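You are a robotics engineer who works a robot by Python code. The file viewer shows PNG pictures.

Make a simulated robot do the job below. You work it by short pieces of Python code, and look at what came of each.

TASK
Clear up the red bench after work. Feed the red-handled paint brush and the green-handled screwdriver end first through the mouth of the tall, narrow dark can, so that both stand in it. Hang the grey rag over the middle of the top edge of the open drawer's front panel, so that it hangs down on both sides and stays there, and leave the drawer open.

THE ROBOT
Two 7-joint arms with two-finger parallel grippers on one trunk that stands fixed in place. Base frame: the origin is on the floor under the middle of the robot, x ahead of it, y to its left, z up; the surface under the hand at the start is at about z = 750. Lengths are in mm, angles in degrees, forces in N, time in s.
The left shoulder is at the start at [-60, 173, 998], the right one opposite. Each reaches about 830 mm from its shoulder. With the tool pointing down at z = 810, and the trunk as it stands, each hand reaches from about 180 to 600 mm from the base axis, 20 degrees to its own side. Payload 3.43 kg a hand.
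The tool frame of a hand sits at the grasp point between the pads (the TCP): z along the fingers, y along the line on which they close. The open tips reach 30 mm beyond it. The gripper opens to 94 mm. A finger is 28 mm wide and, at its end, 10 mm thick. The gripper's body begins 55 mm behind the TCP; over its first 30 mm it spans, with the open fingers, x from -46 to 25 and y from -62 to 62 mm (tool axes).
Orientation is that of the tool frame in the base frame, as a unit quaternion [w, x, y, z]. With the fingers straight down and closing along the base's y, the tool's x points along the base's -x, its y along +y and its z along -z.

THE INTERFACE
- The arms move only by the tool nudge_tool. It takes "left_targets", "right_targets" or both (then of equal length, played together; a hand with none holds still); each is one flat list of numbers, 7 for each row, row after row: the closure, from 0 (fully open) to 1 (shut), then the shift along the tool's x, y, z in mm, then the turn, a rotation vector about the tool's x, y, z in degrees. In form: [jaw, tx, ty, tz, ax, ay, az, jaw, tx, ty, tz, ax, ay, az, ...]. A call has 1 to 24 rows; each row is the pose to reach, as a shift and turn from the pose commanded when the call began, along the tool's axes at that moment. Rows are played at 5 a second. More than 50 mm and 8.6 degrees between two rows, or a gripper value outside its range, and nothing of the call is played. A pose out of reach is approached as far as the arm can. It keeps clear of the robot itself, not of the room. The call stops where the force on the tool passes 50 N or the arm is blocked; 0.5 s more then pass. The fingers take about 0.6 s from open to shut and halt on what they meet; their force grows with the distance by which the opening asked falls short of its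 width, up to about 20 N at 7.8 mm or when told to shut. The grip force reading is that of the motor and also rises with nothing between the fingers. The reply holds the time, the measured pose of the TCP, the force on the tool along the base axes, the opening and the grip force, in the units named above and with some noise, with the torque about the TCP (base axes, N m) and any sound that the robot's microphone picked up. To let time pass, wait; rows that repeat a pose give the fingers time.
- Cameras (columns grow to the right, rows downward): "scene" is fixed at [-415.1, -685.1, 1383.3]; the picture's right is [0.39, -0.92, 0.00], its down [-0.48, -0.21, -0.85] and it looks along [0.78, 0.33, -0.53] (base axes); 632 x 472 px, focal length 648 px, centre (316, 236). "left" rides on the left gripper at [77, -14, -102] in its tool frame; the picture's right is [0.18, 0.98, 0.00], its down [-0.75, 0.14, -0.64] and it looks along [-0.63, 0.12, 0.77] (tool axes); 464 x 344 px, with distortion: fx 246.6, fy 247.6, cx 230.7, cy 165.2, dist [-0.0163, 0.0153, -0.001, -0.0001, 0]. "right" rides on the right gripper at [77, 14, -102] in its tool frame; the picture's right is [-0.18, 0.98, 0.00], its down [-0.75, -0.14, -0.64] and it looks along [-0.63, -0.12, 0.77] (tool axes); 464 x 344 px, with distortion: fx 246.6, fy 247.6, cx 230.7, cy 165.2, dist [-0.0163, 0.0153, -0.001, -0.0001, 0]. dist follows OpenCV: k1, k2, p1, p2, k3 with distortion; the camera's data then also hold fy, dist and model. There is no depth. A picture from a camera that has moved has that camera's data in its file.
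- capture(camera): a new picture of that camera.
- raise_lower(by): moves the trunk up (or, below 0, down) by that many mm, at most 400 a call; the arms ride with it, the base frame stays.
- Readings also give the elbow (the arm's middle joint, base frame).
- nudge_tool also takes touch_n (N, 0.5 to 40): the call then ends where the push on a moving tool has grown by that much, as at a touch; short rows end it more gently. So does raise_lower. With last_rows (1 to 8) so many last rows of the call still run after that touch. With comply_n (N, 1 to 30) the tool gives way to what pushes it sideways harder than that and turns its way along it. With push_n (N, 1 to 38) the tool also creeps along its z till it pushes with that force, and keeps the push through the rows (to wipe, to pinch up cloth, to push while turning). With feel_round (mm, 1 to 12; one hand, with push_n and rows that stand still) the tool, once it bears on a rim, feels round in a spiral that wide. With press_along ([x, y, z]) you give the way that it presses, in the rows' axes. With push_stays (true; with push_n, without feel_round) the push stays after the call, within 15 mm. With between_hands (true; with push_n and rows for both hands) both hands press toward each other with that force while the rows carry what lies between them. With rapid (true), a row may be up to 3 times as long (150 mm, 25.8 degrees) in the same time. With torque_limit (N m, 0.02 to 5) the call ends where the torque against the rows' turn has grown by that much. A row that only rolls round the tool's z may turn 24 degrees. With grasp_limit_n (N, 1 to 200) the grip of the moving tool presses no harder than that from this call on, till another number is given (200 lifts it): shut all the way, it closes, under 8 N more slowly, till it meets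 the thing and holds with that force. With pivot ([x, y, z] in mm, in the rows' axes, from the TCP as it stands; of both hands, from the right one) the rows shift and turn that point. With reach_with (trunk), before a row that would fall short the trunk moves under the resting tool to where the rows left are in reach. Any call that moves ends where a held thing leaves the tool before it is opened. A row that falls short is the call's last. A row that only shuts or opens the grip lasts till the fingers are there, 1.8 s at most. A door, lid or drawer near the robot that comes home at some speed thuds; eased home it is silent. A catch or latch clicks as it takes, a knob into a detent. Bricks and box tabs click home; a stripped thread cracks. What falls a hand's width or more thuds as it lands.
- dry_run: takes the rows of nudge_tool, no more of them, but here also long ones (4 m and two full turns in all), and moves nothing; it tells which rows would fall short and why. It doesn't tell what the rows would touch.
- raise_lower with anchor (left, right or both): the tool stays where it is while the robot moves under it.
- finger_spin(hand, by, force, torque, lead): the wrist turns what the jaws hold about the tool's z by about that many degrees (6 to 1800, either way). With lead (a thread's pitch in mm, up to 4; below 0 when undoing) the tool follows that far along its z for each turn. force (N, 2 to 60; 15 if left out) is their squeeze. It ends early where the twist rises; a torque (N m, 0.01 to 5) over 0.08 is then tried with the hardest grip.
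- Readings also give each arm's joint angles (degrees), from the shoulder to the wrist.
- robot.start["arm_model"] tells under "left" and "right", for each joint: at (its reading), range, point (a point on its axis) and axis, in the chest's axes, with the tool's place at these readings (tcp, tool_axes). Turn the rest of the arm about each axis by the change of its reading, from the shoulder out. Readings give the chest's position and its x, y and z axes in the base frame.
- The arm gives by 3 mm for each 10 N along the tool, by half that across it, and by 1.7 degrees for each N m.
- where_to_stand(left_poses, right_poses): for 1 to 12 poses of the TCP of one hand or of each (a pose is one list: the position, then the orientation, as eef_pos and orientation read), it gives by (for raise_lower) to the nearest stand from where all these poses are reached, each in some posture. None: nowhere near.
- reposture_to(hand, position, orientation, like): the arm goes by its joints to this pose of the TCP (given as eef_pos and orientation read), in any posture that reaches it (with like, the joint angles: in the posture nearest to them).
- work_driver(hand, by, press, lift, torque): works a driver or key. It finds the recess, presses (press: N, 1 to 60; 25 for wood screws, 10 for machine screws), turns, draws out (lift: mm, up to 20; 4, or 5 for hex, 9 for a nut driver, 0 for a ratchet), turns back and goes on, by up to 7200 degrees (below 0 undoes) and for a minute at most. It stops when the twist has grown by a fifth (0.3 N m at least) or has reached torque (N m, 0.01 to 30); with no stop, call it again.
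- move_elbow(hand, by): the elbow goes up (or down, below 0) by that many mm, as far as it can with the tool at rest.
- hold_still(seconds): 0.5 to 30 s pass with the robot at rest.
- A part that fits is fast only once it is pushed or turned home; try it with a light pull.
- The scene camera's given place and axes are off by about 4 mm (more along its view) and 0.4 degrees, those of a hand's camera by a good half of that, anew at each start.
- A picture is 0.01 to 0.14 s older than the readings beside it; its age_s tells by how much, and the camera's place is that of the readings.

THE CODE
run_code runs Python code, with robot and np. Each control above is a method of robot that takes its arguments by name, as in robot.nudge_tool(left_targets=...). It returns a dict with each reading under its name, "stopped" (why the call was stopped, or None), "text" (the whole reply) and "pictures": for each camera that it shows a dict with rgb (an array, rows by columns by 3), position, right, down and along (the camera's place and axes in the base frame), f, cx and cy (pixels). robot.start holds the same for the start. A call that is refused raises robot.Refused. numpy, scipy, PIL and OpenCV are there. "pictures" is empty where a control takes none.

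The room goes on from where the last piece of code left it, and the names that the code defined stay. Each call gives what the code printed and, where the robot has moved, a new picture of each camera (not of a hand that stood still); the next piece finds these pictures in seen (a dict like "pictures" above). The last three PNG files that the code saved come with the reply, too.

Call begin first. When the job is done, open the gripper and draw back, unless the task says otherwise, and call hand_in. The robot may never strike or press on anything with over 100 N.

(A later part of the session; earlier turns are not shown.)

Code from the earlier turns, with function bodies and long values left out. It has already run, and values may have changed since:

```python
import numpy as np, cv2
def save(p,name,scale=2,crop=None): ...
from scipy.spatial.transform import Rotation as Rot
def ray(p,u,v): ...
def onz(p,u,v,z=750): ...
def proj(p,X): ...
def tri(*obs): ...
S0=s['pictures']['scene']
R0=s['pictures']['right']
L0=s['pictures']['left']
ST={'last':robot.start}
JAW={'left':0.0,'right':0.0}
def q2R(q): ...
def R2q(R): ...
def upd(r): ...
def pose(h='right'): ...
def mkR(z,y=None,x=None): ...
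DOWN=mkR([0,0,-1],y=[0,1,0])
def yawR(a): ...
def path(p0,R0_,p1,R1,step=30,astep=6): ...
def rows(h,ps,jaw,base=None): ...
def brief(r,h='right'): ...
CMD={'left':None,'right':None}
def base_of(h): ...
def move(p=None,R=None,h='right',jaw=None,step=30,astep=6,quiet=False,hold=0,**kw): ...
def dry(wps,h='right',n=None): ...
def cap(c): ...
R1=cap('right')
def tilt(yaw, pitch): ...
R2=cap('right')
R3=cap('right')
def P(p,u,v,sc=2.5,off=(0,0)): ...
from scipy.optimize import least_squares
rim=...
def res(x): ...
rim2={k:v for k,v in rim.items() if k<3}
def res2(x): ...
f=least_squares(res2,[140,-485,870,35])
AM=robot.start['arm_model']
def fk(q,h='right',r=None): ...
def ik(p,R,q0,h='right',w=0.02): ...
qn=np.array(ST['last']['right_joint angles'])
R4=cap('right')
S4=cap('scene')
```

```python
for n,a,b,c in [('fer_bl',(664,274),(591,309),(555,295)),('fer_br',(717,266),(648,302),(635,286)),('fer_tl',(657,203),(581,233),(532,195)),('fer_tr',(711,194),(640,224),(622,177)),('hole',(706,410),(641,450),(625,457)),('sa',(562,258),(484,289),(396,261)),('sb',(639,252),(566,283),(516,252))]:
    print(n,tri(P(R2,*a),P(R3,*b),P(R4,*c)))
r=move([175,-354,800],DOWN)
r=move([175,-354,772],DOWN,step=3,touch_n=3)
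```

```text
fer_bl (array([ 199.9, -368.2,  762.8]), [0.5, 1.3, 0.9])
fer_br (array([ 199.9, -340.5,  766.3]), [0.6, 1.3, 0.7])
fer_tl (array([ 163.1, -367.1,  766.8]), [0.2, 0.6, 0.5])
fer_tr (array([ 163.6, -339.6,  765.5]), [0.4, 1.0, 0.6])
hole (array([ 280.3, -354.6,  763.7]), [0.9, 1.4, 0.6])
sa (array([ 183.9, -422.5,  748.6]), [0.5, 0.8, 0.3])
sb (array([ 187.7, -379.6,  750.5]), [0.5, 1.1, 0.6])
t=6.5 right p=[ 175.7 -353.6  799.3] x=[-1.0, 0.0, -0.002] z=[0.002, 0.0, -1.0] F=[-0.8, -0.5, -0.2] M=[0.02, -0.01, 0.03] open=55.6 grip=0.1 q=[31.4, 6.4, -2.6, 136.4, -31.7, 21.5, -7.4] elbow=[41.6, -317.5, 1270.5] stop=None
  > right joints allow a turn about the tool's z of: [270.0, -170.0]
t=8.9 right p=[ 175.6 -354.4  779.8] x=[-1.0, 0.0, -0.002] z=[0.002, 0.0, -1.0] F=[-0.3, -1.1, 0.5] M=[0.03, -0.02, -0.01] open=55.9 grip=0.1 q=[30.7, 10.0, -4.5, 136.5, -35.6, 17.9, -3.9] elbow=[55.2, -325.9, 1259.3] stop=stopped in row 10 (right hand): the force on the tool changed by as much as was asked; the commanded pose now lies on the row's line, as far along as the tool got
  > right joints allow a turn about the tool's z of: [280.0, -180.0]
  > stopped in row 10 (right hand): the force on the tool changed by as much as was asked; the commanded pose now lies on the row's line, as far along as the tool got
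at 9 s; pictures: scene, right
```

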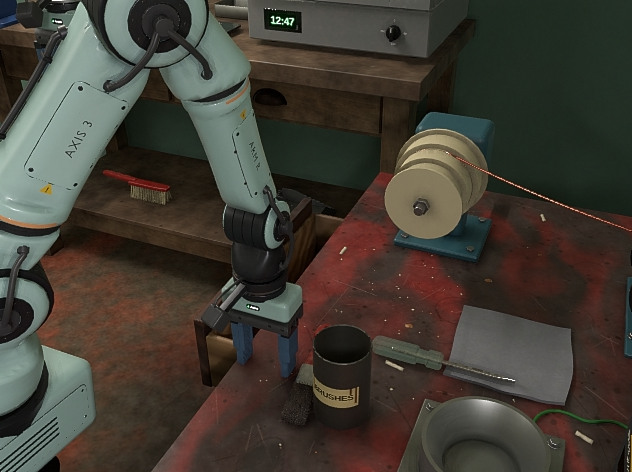

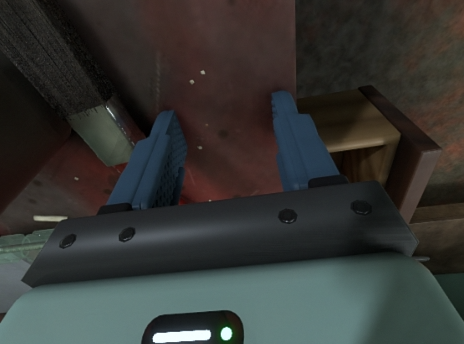

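```python
save(seen['scene'],'s5.png',4,(180,230,400,450)); R5=seen['right']; save(R5,'r5.png',2.5)
r=move([175,-354,830],DOWN,step=10)
r=move([180,-370,940],tilt(0,12),step=20)
R6=cap('right'); save(R6,'r6.png',2.5)
```

```text
t=10.5 right p=[ 175.  -353.9  829.8] x=[-1.0, 0.0, -0.002] z=[0.002, 0.0, -1.0] F=[1.3, 0.3, 0.5] M=[0.02, -0.01, 0.04] open=55.8 grip=0.0 q=[31.3, 0.7, -1.5, 136.3, -26.6, 27.1, -12.1] elbow=[16.1, -305.3, 1286.6] stop=None
  > right joints allow a turn about the tool's z of: [180.0, -160.0]
t=12.2 right p=[ 180.7 -370.7  940.3] x=[-0.977, -0.004, 0.213] z=[-0.213, 0.002, -0.977] F=[0.3, -1.1, -0.3] M=[-0.02, 0.03, -0.01] open=55.8 grip=0.1 q=[27.5, -6.3, 2.1, 119.4, -21.8, 63.4, -15.8] elbow=[-14.1, -283.4, 1297.8] stop=None
  > right joints allow a turn about the tool's z of: [190.0, -160.0]
at 12 s; pictures: scene, right, s5.png, r5.png, r6.png
```

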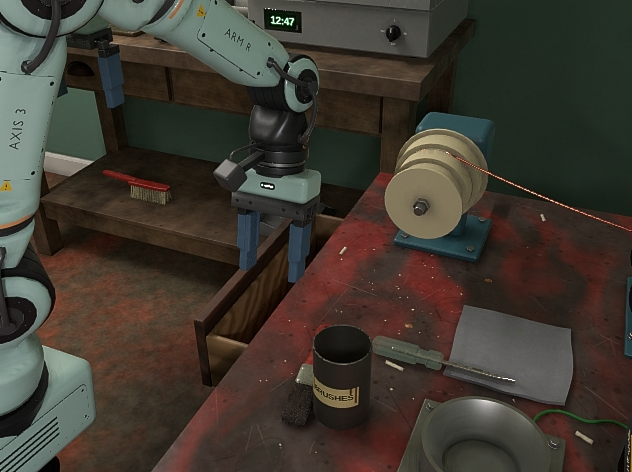

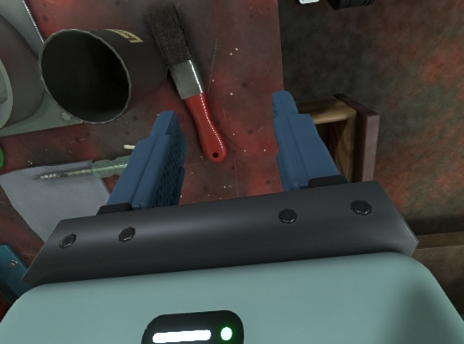

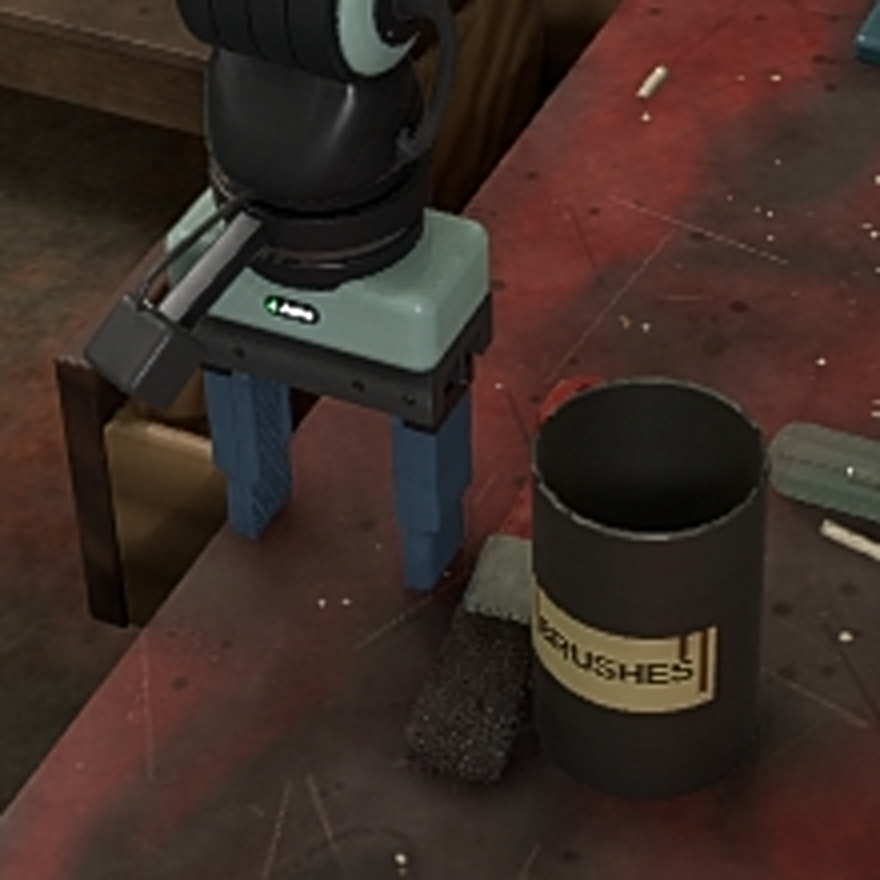

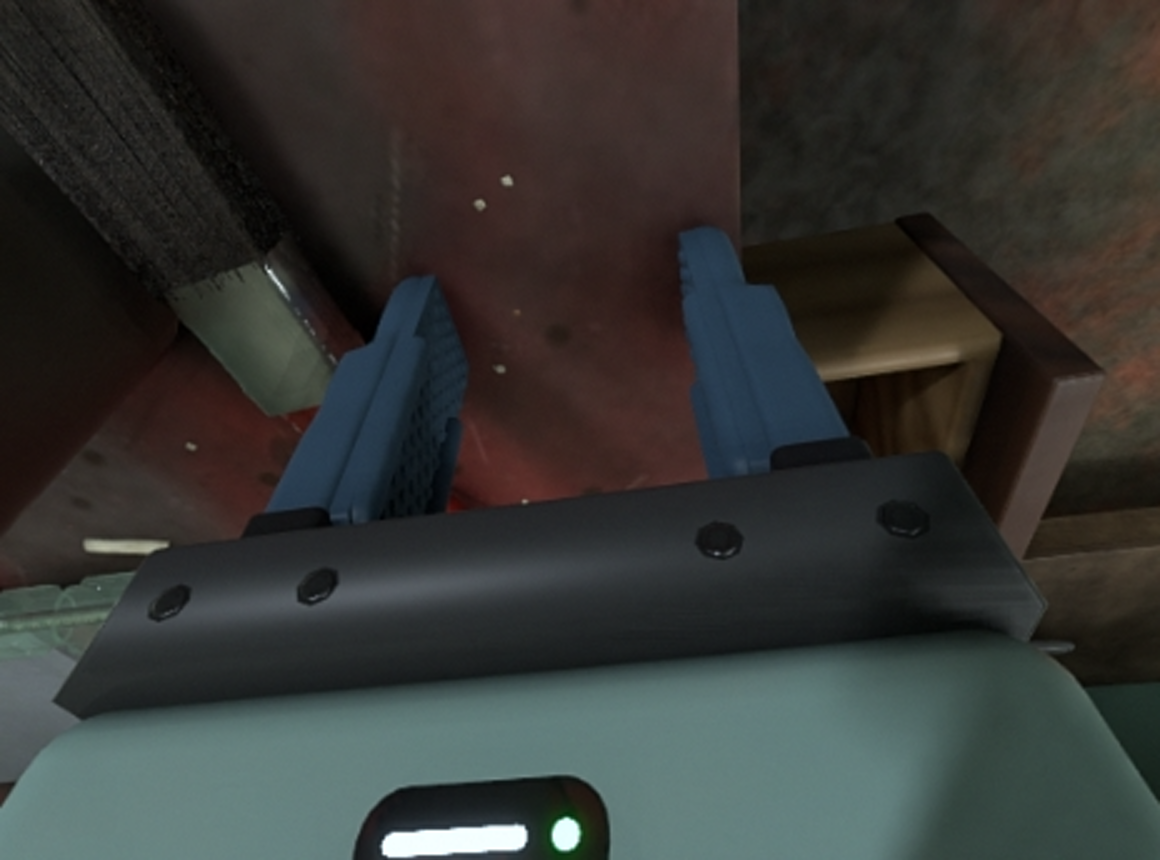

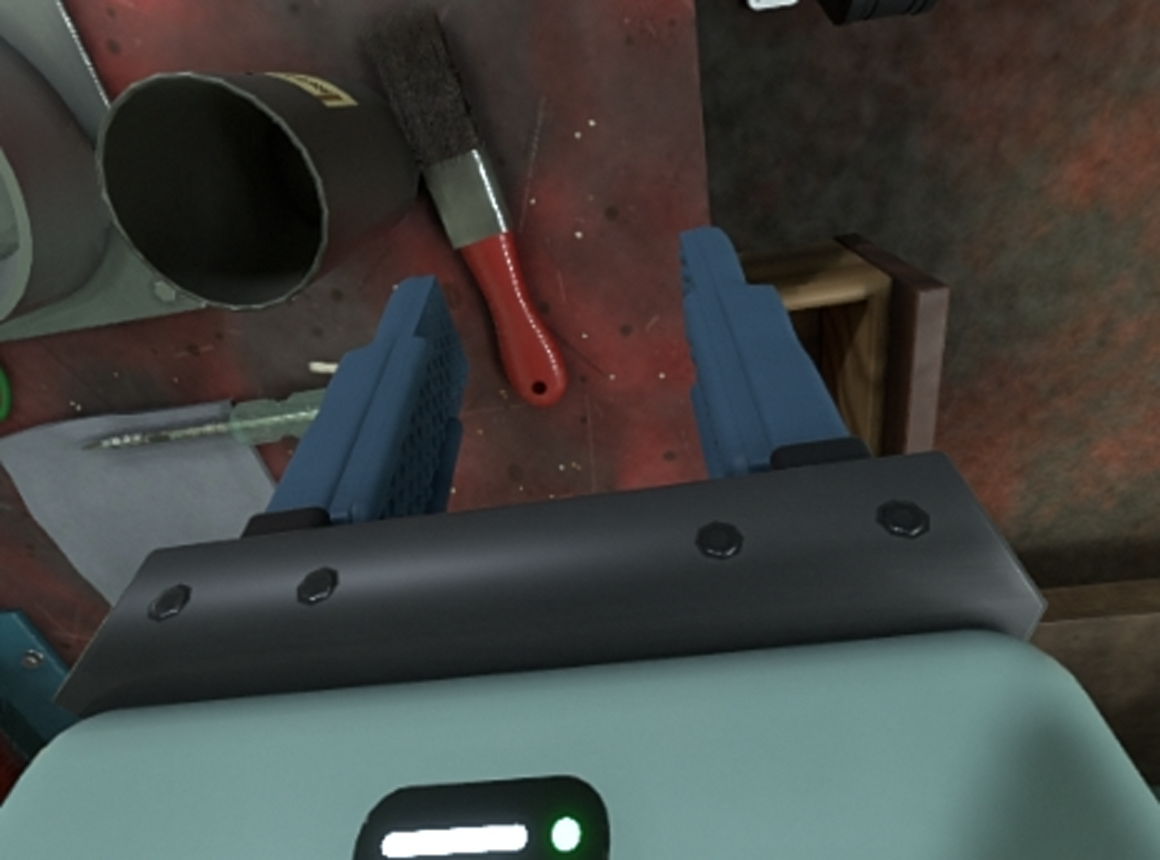

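```python
for n,a,z in [('fer_bl',(453,249),765),('fer_br',(509,231),765),('fer_tl',(423,171),765),('fer_tr',(479,147),765),('hole',(539,387),763.5),('end',(545,407),760),('tipL',(366,35),765),('tipR',(437,8),765)]:
    print(n,onz(*P(R6,*a),z=z))
print(tri(P(R6,453,249),P(R5,269,417)),tri(P(R6,423,171),P(R5,167,295)))
pts=[(185,73),(98,165),(240,308),(327,225),(280,112),(140,262),(125,95),(305,285)]
X=np.array([onz(*P(R6,u,v),z=861.6) for u,v in pts])
f=least_squares(lambda x:np.hypot(X[:,0]-x[0],X[:,1]-x[1])-x[2],[137,-482,34]);print(f.x)
print('edge',onz(*P(R6,694,0)),onz(*P(R6,709,220)))
```

```text
fer_bl [ 182.1 -439.2  765. ]
fer_br [ 178.4 -411.1  765. ]
fer_tl [ 146.3 -443.4  765. ]
fer_tr [ 141.1 -416.1  765. ]
hole [ 259.7 -413.7  763.5]
end [ 273.5 -413.5  760. ]
tipL [  92.  -451.6  765. ]
tipR [  88.3 -420.1  765. ]
(array([ 183.3, -439. ,  762.8]), [1.2, 1.2]) (array([ 147.2, -443.8,  762.1]), [0.9, 0.9])
[ 137.5 -482.3   35. ]
edge [ 102.6 -316.7  750. ] [ 192.  -317.4  750. ]
at 12 s; pictures: none, as the robot has not moved
```

```python
r=move([222,-419.3,900],tilt(8,0),jaw=0.48,step=20)
r=move([222,-419.3,815],tilt(8,0),step=12,touch_n=5)
R7=cap('right'); save(R7,'r7.png',2.5)
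S7=cap('scene'); save(S7,'s7.png',4,(180,230,400,450))
print(proj(R7,[[182.1,-439.2,765],[178.4,-411.1,765],[259.7,-413.7,763.5]])*2.5+0.75)
```

```text
t=13.5 right p=[ 223.6 -420.5  900.9] x=[-0.99, -0.14, 0.006] z=[-0.006, 0.004, -1.0] F=[-0.2, 0.8, -0.3] M=[0.05, -0.03, 0.02] open=49.0 grip=0.0 q=[30.6, 0.3, -3.8, 115.6, -15.7, 46.9, -34.8] elbow=[13.2, -304.4, 1285.3] stop=None
  > right joints allow a turn about the tool's z of: [200.0, -130.0]
t=17.4 right p=[ 219.9 -418.8  812.8] x=[-0.99, -0.138, -0.006] z=[0.006, -0.002, -1.0] F=[-0.7, -0.8, 0.0] M=[0.0, 0.03, 0.0] open=49.0 grip=0.0 q=[32.0, 10.9, -5.9, 120.0, -17.9, 30.8, -33.1] elbow=[57.6, -328.8, 1253.7] stop=None
  > right joints allow a turn about the tool's z of: [280.0, -150.0]
[[483.5 124.7]
 [605.4 101. ]
 [601.4 385.2]]
at 17 s; pictures: scene, right, r7.png, s7.png
```

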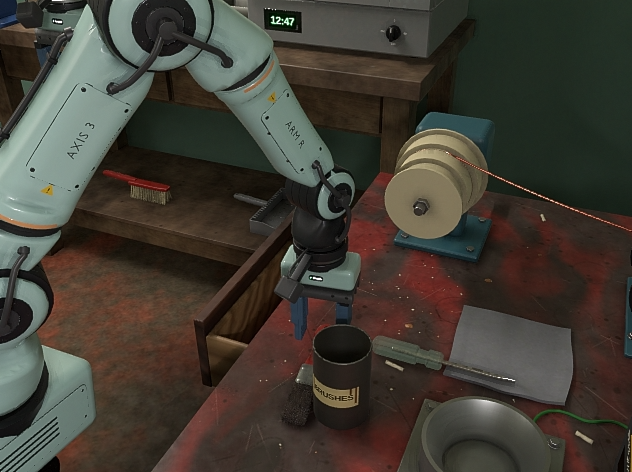

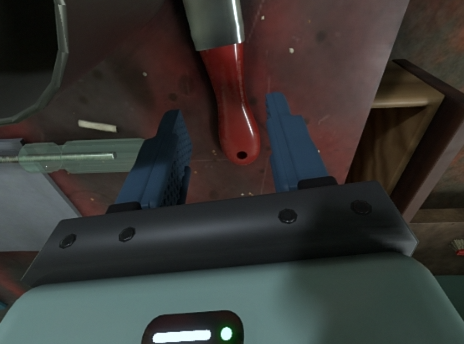

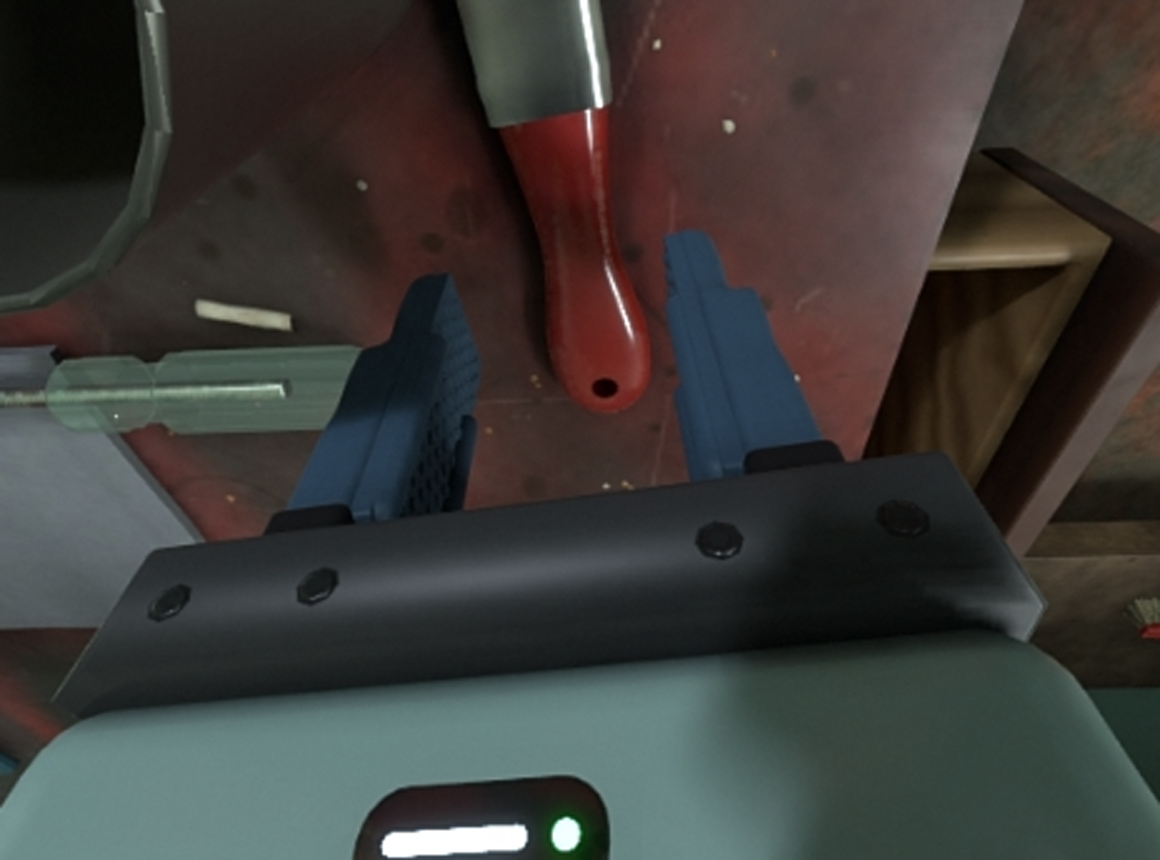

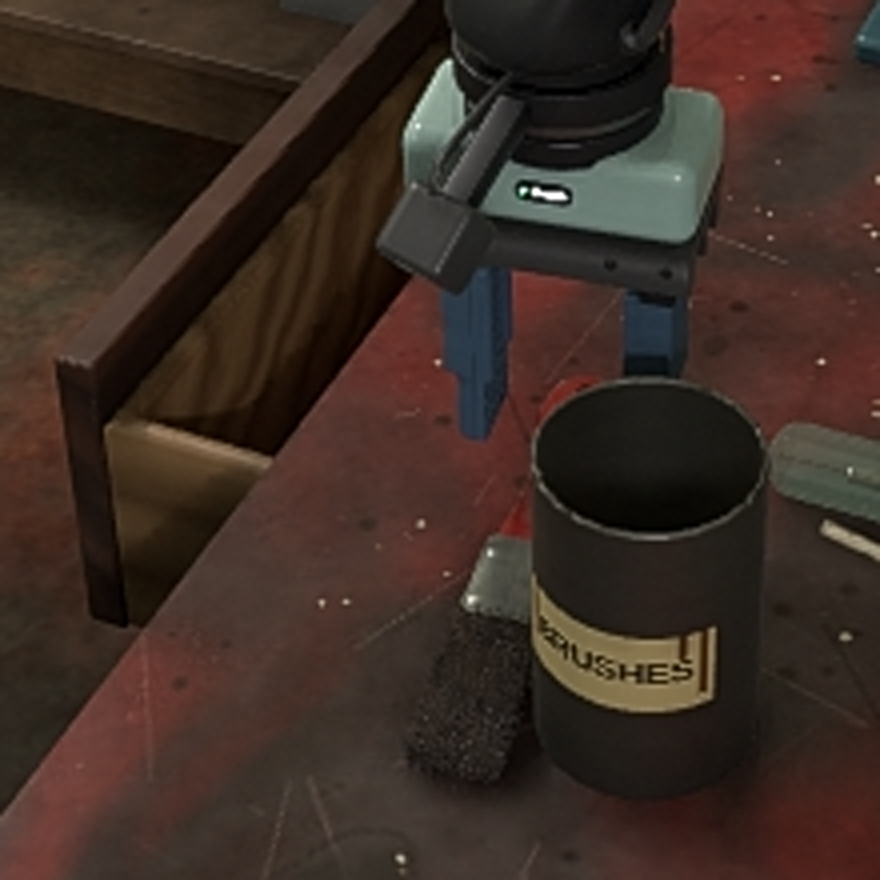

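```python
def sync(h='right'):
    r=upd(robot.hold_still(seconds=0.6)); CMD[h]=pose(h); return r
def play(ps,h='right',jaw=None,quiet=False,**kw):
    if CMD[h] is None: sync(h)
    r=None
    js=list(jaw) if hasattr(jaw,'__len__') else [JAW[h] if jaw is None else jaw]*len(ps)
    while ps:
        ch,ps=ps[:24],ps[24:]; jj,js=js[:24],js[24:]
        r=upd(robot.nudge_tool(**{h+'_targets':rows(h,ch,jj,base=CMD[h])},**kw))
        JAW[h]=jj[-1]
        if r['stopped']: CMD[h]=None; break
        CMD[h]=ch[-1]
        if np.linalg.norm(pose(h)[0]-ch[-1][0])>12: print('fell short'); CMD[h]=None; break
    if not quiet or r['stopped']: brief(r,h)
    return r
def move(p=None,R=None,h='right',jaw=None,step=25,astep=5,quiet=False,hold=0,**kw):
    if CMD[h] is None: sync(h)
    p0,R0_=CMD[h]
    p=p0 if p is None else np.array(p,float); R=R0_ if R is None else R
    return play(path(p0,R0_,p,R,step,astep)+[(p,R)]*hold,h,jaw,quiet,**kw)
def grip(j,h='right',**kw): return move(h=h,jaw=j,hold=2,**kw)
def brief(r,h='right'):
    p,R=np.array(r[h+'_eef_pos']),q2R(r[h+'_orientation']); M=R.as_matrix()
    print(f"t={r['time']} {h} p={p} x={np.round(M[:,0],3).tolist()} z={np.round(M[:,2],3).tolist()} F={r[h+'_contact_force']} M={r[h+'_moment']} open={r[h+'_opening']} grip={r[h+'_grasp_force']} q={r[h+'_joint angles']} stop={r['stopped']}")
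    for l in r['text'].split('\n'):
        if not any(l.startswith(k) for k in ('time','left_','right_','trunk travel','chest','right joints','left joints','stopped')): print('  >',l)
print(onz(*P(R7,493,128),z=765),onz(*P(R7,609,105),z=765),onz(*P(R7,604,387),z=763.5))
r=move([221,-419,782],tilt(8,0),step=5,touch_n=4,hold=1)
```

```text
[ 182.9 -437.1  765. ] [ 179.3 -410.3  765. ] [ 260.4 -412.9  763.5]
t=19.9 right p=[ 221.3 -419.7  782.6] x=[-0.99, -0.138, -0.006] z=[0.006, -0.002, -1.0] F=[0.1, 0.2, -0.7] M=[0.0, -0.03, 0.0] open=49.0 grip=0.0 q=[32.3, 15.6, -6.7, 120.1, -18.8, 26.0, -32.2] stop=None
at 20 s; pictures: scene, right
```

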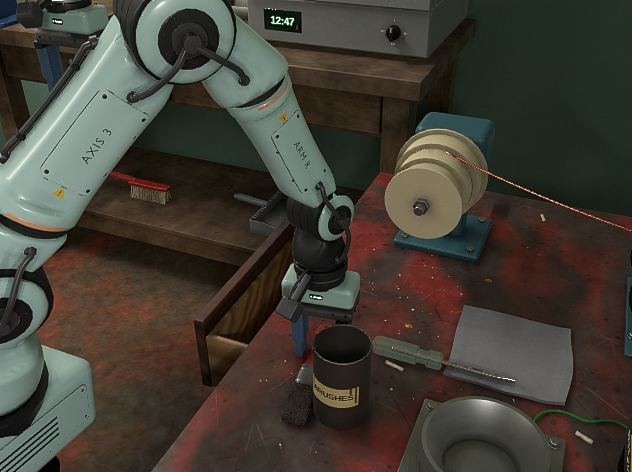

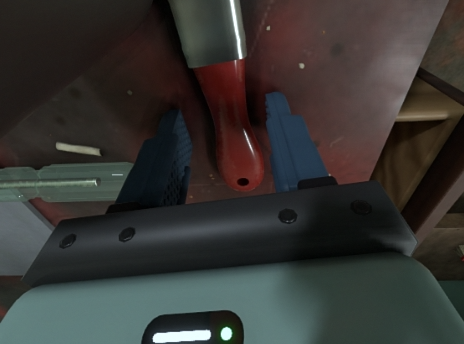

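```python
r=move([221,-418.2,781.7],tilt(8,0),quiet=True)
r=grip(1.0)
r=move([221,-412,787],tilt(8,0),step=4)
r=move([250,-378,787],tilt(0,0),step=10,astep=2)
save(cap('right'),'r.png',2)
```

```text
t=21.2 right p=[ 221.6 -419.7  782.2] x=[-0.99, -0.138, -0.004] z=[0.004, -0.002, -1.0] F=[-0.3, -0.5, 2.0] M=[0.04, -0.02, -0.01] open=25.9 grip=20.2 q=[32.1, 15.7, -6.8, 120.0, -19.0, 26.1, -32.0] stop=None
t=22.2 right p=[ 220.9 -412.4  788.3] x=[-0.99, -0.138, -0.006] z=[0.006, -0.002, -1.0] F=[-0.2, -0.6, -1.6] M=[0.01, -0.04, -0.02] open=25.9 grip=19.7 q=[31.1, 14.5, -7.0, 121.1, -19.6, 26.3, -30.7] stop=None
t=23.7 right p=[ 251.2 -379.2  788.4] x=[-1.0, 0.0, 0.002] z=[-0.002, 0.0, -1.0] F=[0.7, -0.4, -0.3] M=[0.02, 0.02, 0.01] open=25.9 grip=20.3 q=[21.9, 16.5, -9.2, 119.9, -21.9, 27.9, -13.9] stop=None
at 24 s; pictures: scene, right, r.png
```

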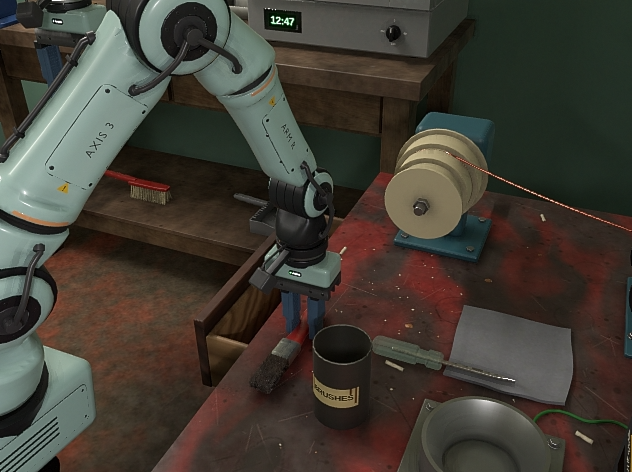

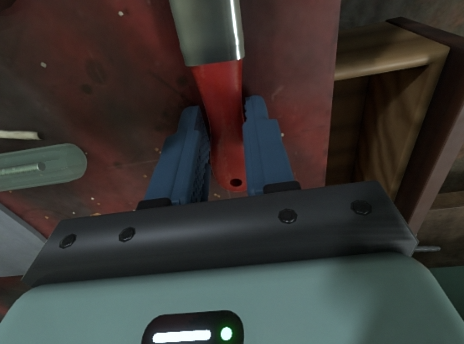

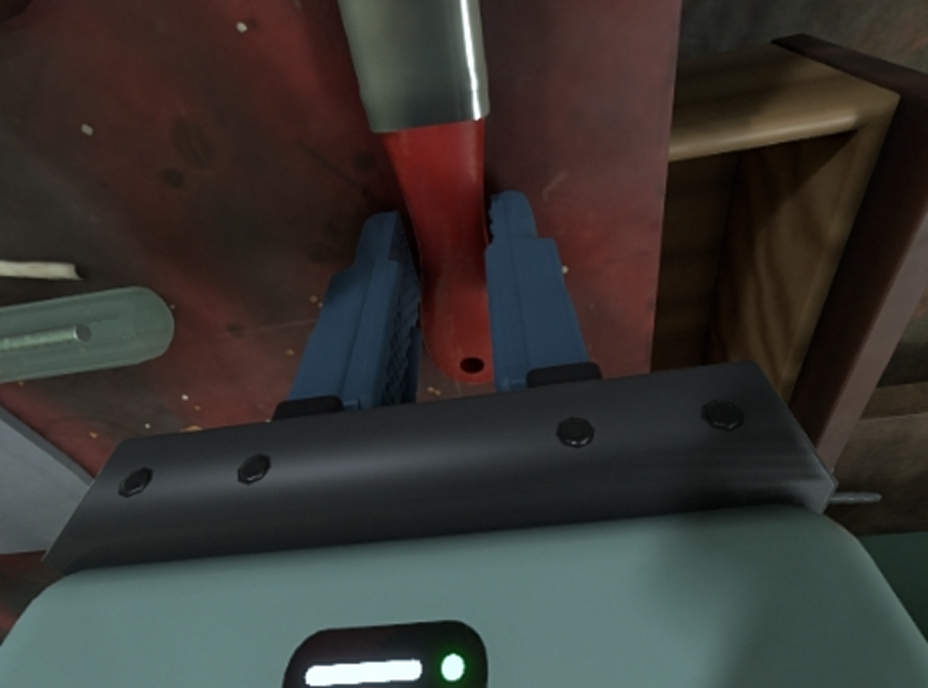

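```python
r=move([250,-378,781.3],DOWN,step=2,quiet=True)
r=grip(0.45)
r=move([250,-378,784],DOWN,quiet=True)
r=move([184,-378,784],DOWN,step=12,touch_n=4)
R8=cap('right');save(R8,'r.png',2.5)
```

```text
t=25.6 right p=[ 250.4 -377.4  781.7] x=[-1.0, 0.0, 0.0] z=[0.0, 0.0, -1.0] F=[0.6, -0.7, 0.7] M=[-0.03, -0.04, -0.03] open=52.0 grip=0.1 q=[21.9, 17.5, -9.5, 120.0, -22.2, 26.7, -13.5] stop=None
t=29.3 right p=[ 184.1 -378.5  784.2] x=[-1.0, 0.0, 0.0] z=[0.0, 0.0, -1.0] F=[0.3, -0.5, 0.7] M=[0.02, 0.0, 0.0] open=52.0 grip=0.1 q=[25.7, 10.8, -12.1, 131.7, -24.2, 20.4, -17.2] stop=None
at 29 s; pictures: scene, right, r.png
```

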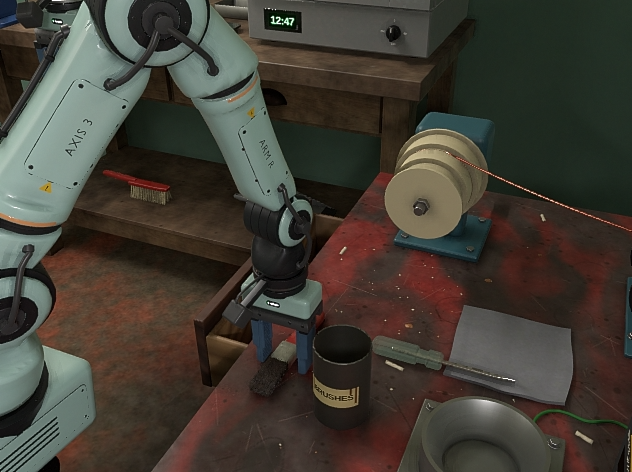

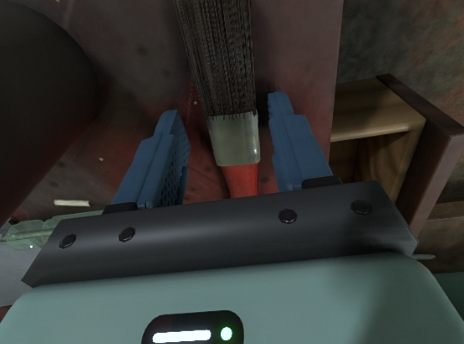

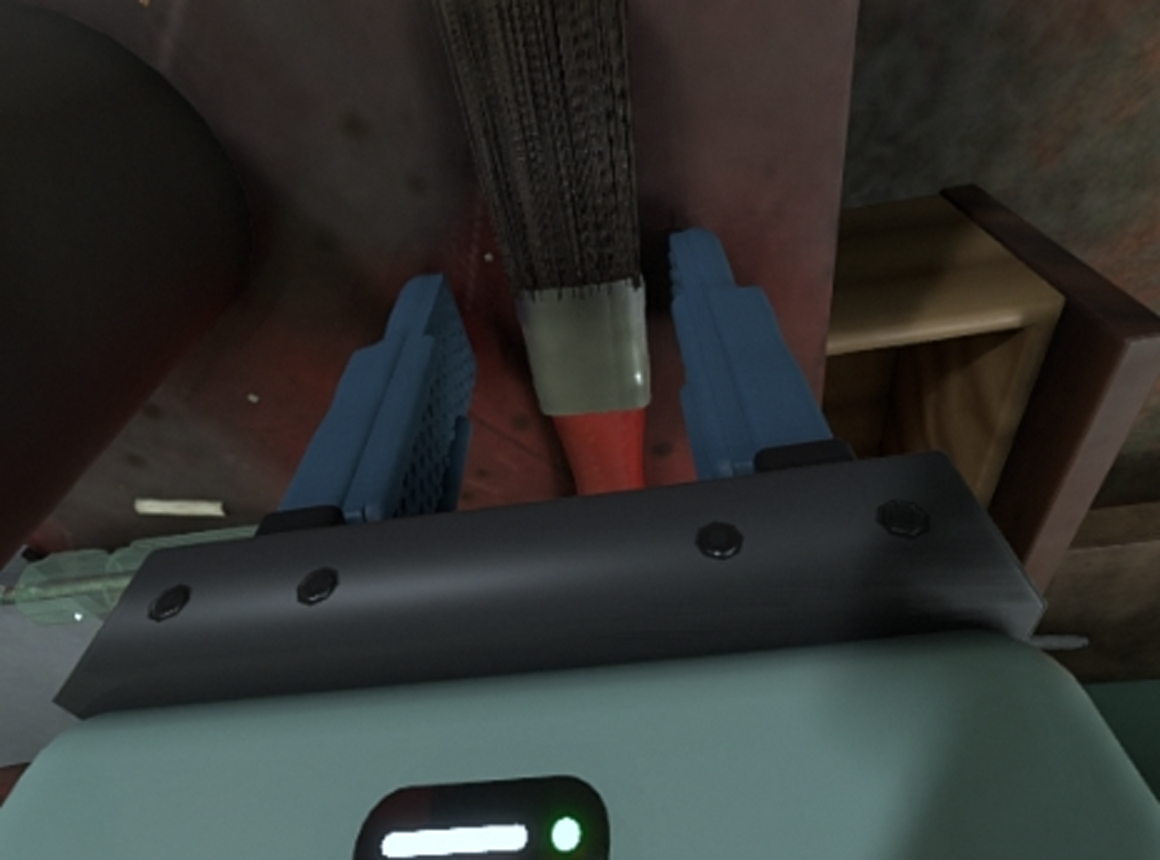

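```python
for a in [(522,293),(641,279),(544,416),(647,406)]: print(onz(*P(R8,*a),z=765))
r=move([184,-378,781.2],DOWN,quiet=True)
r=grip(1.0)
gp=pose()
r=move([190,-375,830],DOWN,step=8)
r=move([215,-375,930],DOWN,step=20)
R9=cap('right');save(R9,'r.png',2.5)
S9=cap('scene'); save(S9,'s.png',4,(180,170,400,400))
```

```text
[ 172.5 -389.8  765. ]
[ 174.  -363.2  765. ]
[ 208.5 -392.8  765. ]
[ 210.1 -365.9  765. ]
t=31.0 right p=[ 184.5 -377.6  781.7] x=[-1.0, 0.0, 0.0] z=[0.0, 0.0, -1.0] F=[-0.4, 1.0, 0.5] M=[0.01, -0.03, 0.01] open=28.8 grip=20.1 q=[25.6, 11.2, -12.3, 131.8, -24.5, 19.8, -16.9] stop=None
t=32.9 right p=[ 190.2 -374.5  829.3] x=[-1.0, 0.0, 0.002] z=[-0.002, 0.0, -1.0] F=[-0.3, -0.8, -1.4] M=[0.02, 0.01, 0.01] open=28.8 grip=20.0 q=[23.8, 3.2, -10.6, 130.8, -22.5, 29.4, -17.6] stop=None
t=34.6 right p=[ 215.  -374.3  929.8] x=[-1.0, 0.0, 0.0] z=[0.0, 0.0, -1.0] F=[0.3, -0.7, -0.8] M=[-0.03, 0.05, 0.0] open=28.8 grip=19.4 q=[19.8, -6.9, -6.6, 120.9, -19.0, 50.6, -17.8] stop=None
at 35 s; pictures: scene, right, r.png, s.png
```

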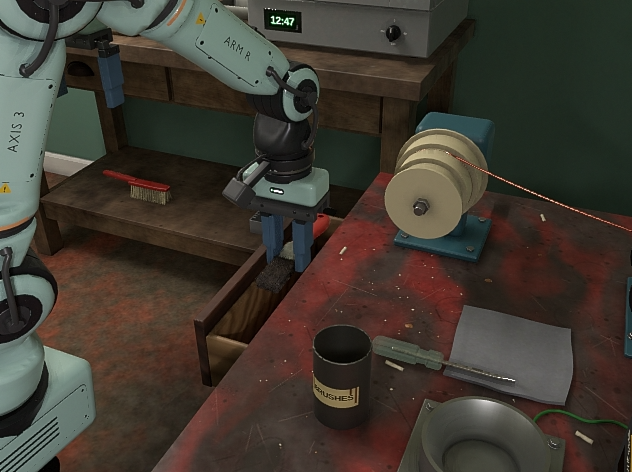

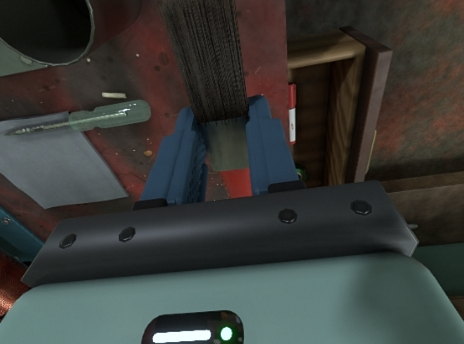

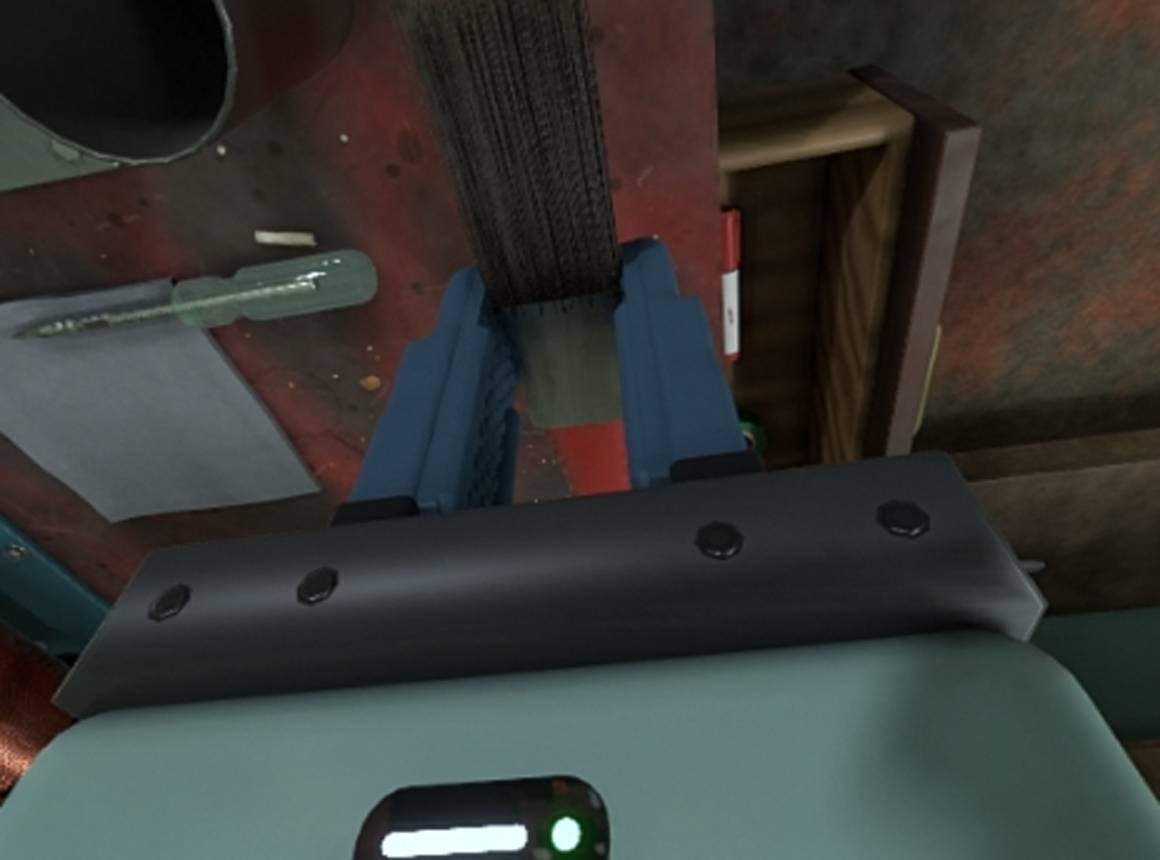

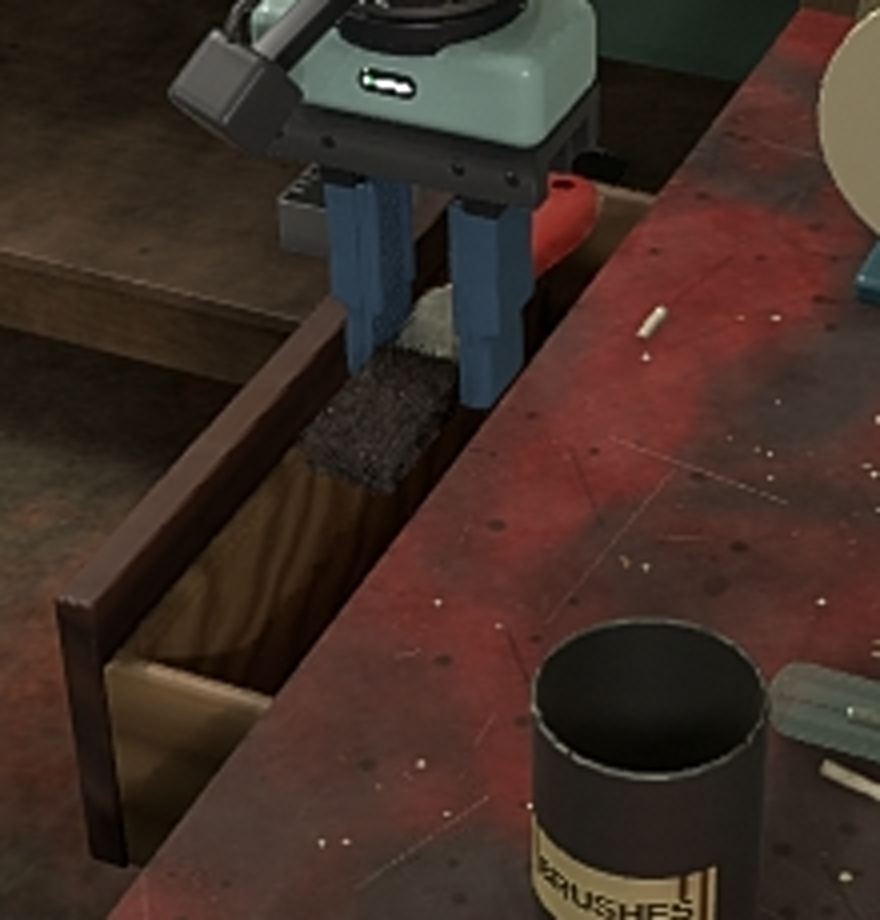

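```python
CAN=np.array([137.4,-482.3,861.6])
Rb=tilt(40,86)
fd=np.array([-np.cos(np.radians(40)),-np.sin(np.radians(40)),0])
dry([([215,-400,1010],tilt(10,20)),([200,-430,1020],tilt(25,55)),([175,-450,1020],Rb),([150,-472,1000],Rb),([150,-472,880],Rb)])
r=move([215,-400,1010],tilt(10,20))
r=move([200,-430,1020],tilt(25,55))
r=move([175,-450,1020],Rb)
R10=cap('right');save(R10,'r.png',2)
S10=cap('scene'); save(S10,'s.png',3,(180,120,460,440))
```

```text
every row is in reach
t=36.1 right p=[ 215.1 -397.9 1010.1] x=[-0.926, -0.164, 0.34] z=[-0.335, -0.059, -0.94] F=[-0.9, -0.1, -0.9] M=[-0.04, 0.0, -0.02] open=28.8 grip=19.9 q=[17.1, -0.9, -2.9, 99.8, -25.8, 84.7, -24.5] stop=None
t=38.3 right p=[ 200.8 -430.  1022.6] x=[-0.52, -0.243, 0.818] z=[-0.74, -0.349, -0.575] F=[-0.1, 0.2, -0.5] M=[0.03, 0.01, -0.02] open=28.8 grip=19.9 q=[13.4, 12.8, -2.1, 94.4, -47.7, 107.5, -30.8] stop=None
t=40.3 right p=[ 176.7 -448.9 1021.3] x=[-0.055, -0.039, 0.998] z=[-0.764, -0.641, -0.067] F=[-0.2, 0.1, 0.0] M=[0.01, 0.01, 0.03] open=28.8 grip=20.3 q=[7.7, 19.4, -8.9, 108.5, -69.2, 115.3, -28.4] stop=None
at 40 s; pictures: scene, right, r.png, s.png
```

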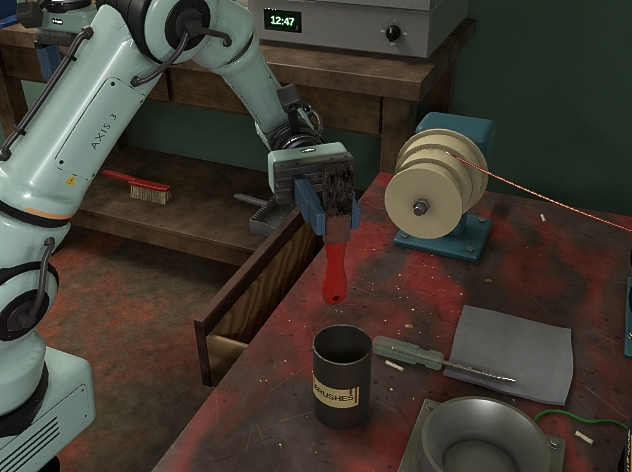

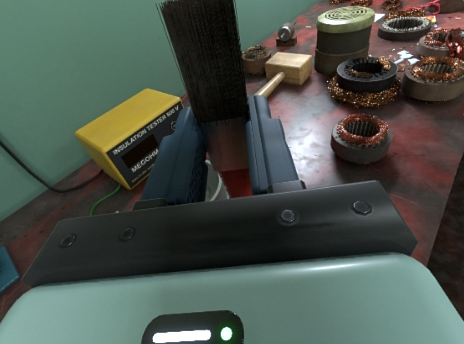

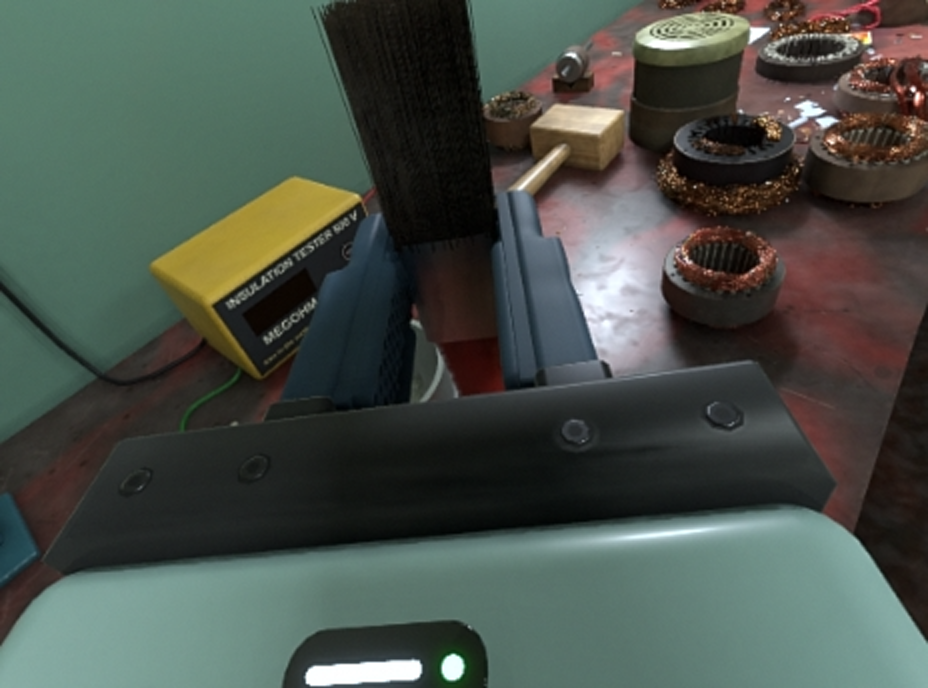

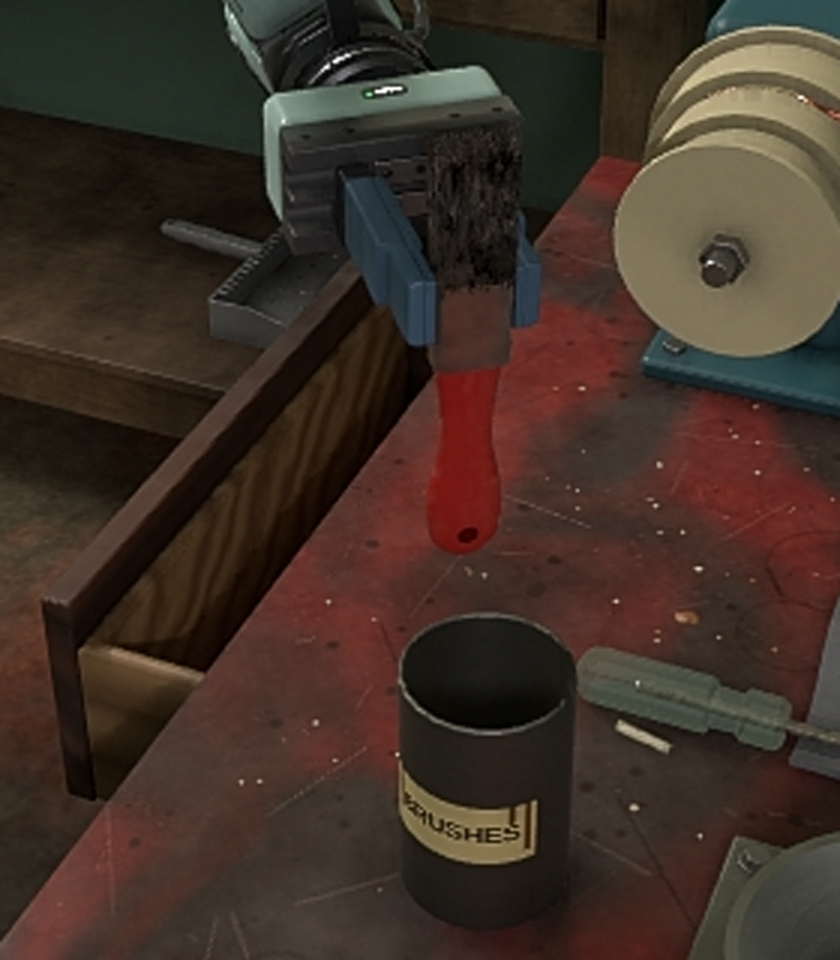

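```python
r=upd(robot.move_elbow(hand='right',by=-90)); brief(r); CMD['right']=None
# refine scene camera
def scam(x,p=S0):
    Rr=Rot.from_rotvec(np.radians(x[3:6]))
    d=dict(p); d['position']=S0['position']+x[:3]
    for k in('right','down','along'): d[k]=Rr.apply(S0[k])
    return d
def sp(u,v,sc=2,off=(0,0)): return np.array([(u+.5)/sc-.5+off[0],(v+.5)/sc-.5+off[1]])
cor=[([327.2,-518.5,750.5],sp(817,651)),([477,-355.4,752],sp(686,501)),([280.3,-354.6,764],sp(592,621)),
     ([187.7,-379.6,750.5],sp(420,524,4,(180,230))),([137.4,-482.3,861.6],sp(651,458,4,(180,230)))]
def e(x): 
    c=scam(x); return np.r_[np.concatenate([proj(c,X)[0]-uv for X,uv in cor])/0.6,x[:3]/5,x[3:]/0.4]
f=least_squares(e,np.zeros(6));SX=f.x;print(SX,e(np.zeros(6)),e(SX))
def SC(p): return scam(SX,p)
bend=np.array([-117,0,23.7])
p,R=pose(); print('end',p+R.apply(bend),proj(SC(S10),p+R.apply(bend))[0],sp(464,555,3,(180,120)))
tgt=np.r_[CAN[:2],0]+fd*2.5+[0,0,878]
r=move(tgt-Rb.apply(bend),Rb,step=10,hold=1)
S11=cap('scene'); save(S11,'s.png',4,(240,170,440,440))
p,R=pose(); print('end',p+R.apply(bend),(proj(SC(S10),p+R.apply(bend))[0]-[240,170])*4+1.5)
```

```text
t=42.6 right p=[ 176.4 -449.2 1021. ] x=[-0.057, -0.042, 0.998] z=[-0.763, -0.642, -0.071] F=[0.1, -0.2, -0.3] M=[0.02, -0.01, 0.0] open=28.8 grip=19.6 q=[-40.6, 50.9, -84.3, 108.5, -42.7, 79.0, -52.4] stop=None
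  > right hand out of reach, approached as far as the arm can: row 1
[ 2.5  3.1  3.8 -0.3  0.8 -0.2] [ 1.1 12.4  0.8 11.3  0.4 10.5  0.2 10.7 -0.8  7.3  0.   0.   0.   0.
  0.   0. ] [ 0.6  1.4 -0.2  0.1 -0.   0.2  0.3  0.6 -0.6 -2.   0.5  0.6  0.8 -0.7
  2.  -0.5]
end [ 165.  -459.5  902.6] [333.3 298.1] [334.3 304.7]
t=44.8 right p=[ 146.  -472.5  997.7] x=[-0.05, -0.047, 0.998] z=[-0.759, -0.647, -0.069] F=[-0.5, 0.3, -1.2] M=[0.04, 0.0, -0.04] open=28.8 grip=19.6 q=[-36.7, 51.0, -83.8, 113.6, -45.0, 71.7, -48.3] stop=None
end [ 133.9 -482.3  879.3] [406.6 655.3]
at 45 s; pictures: scene, right, s.png
```

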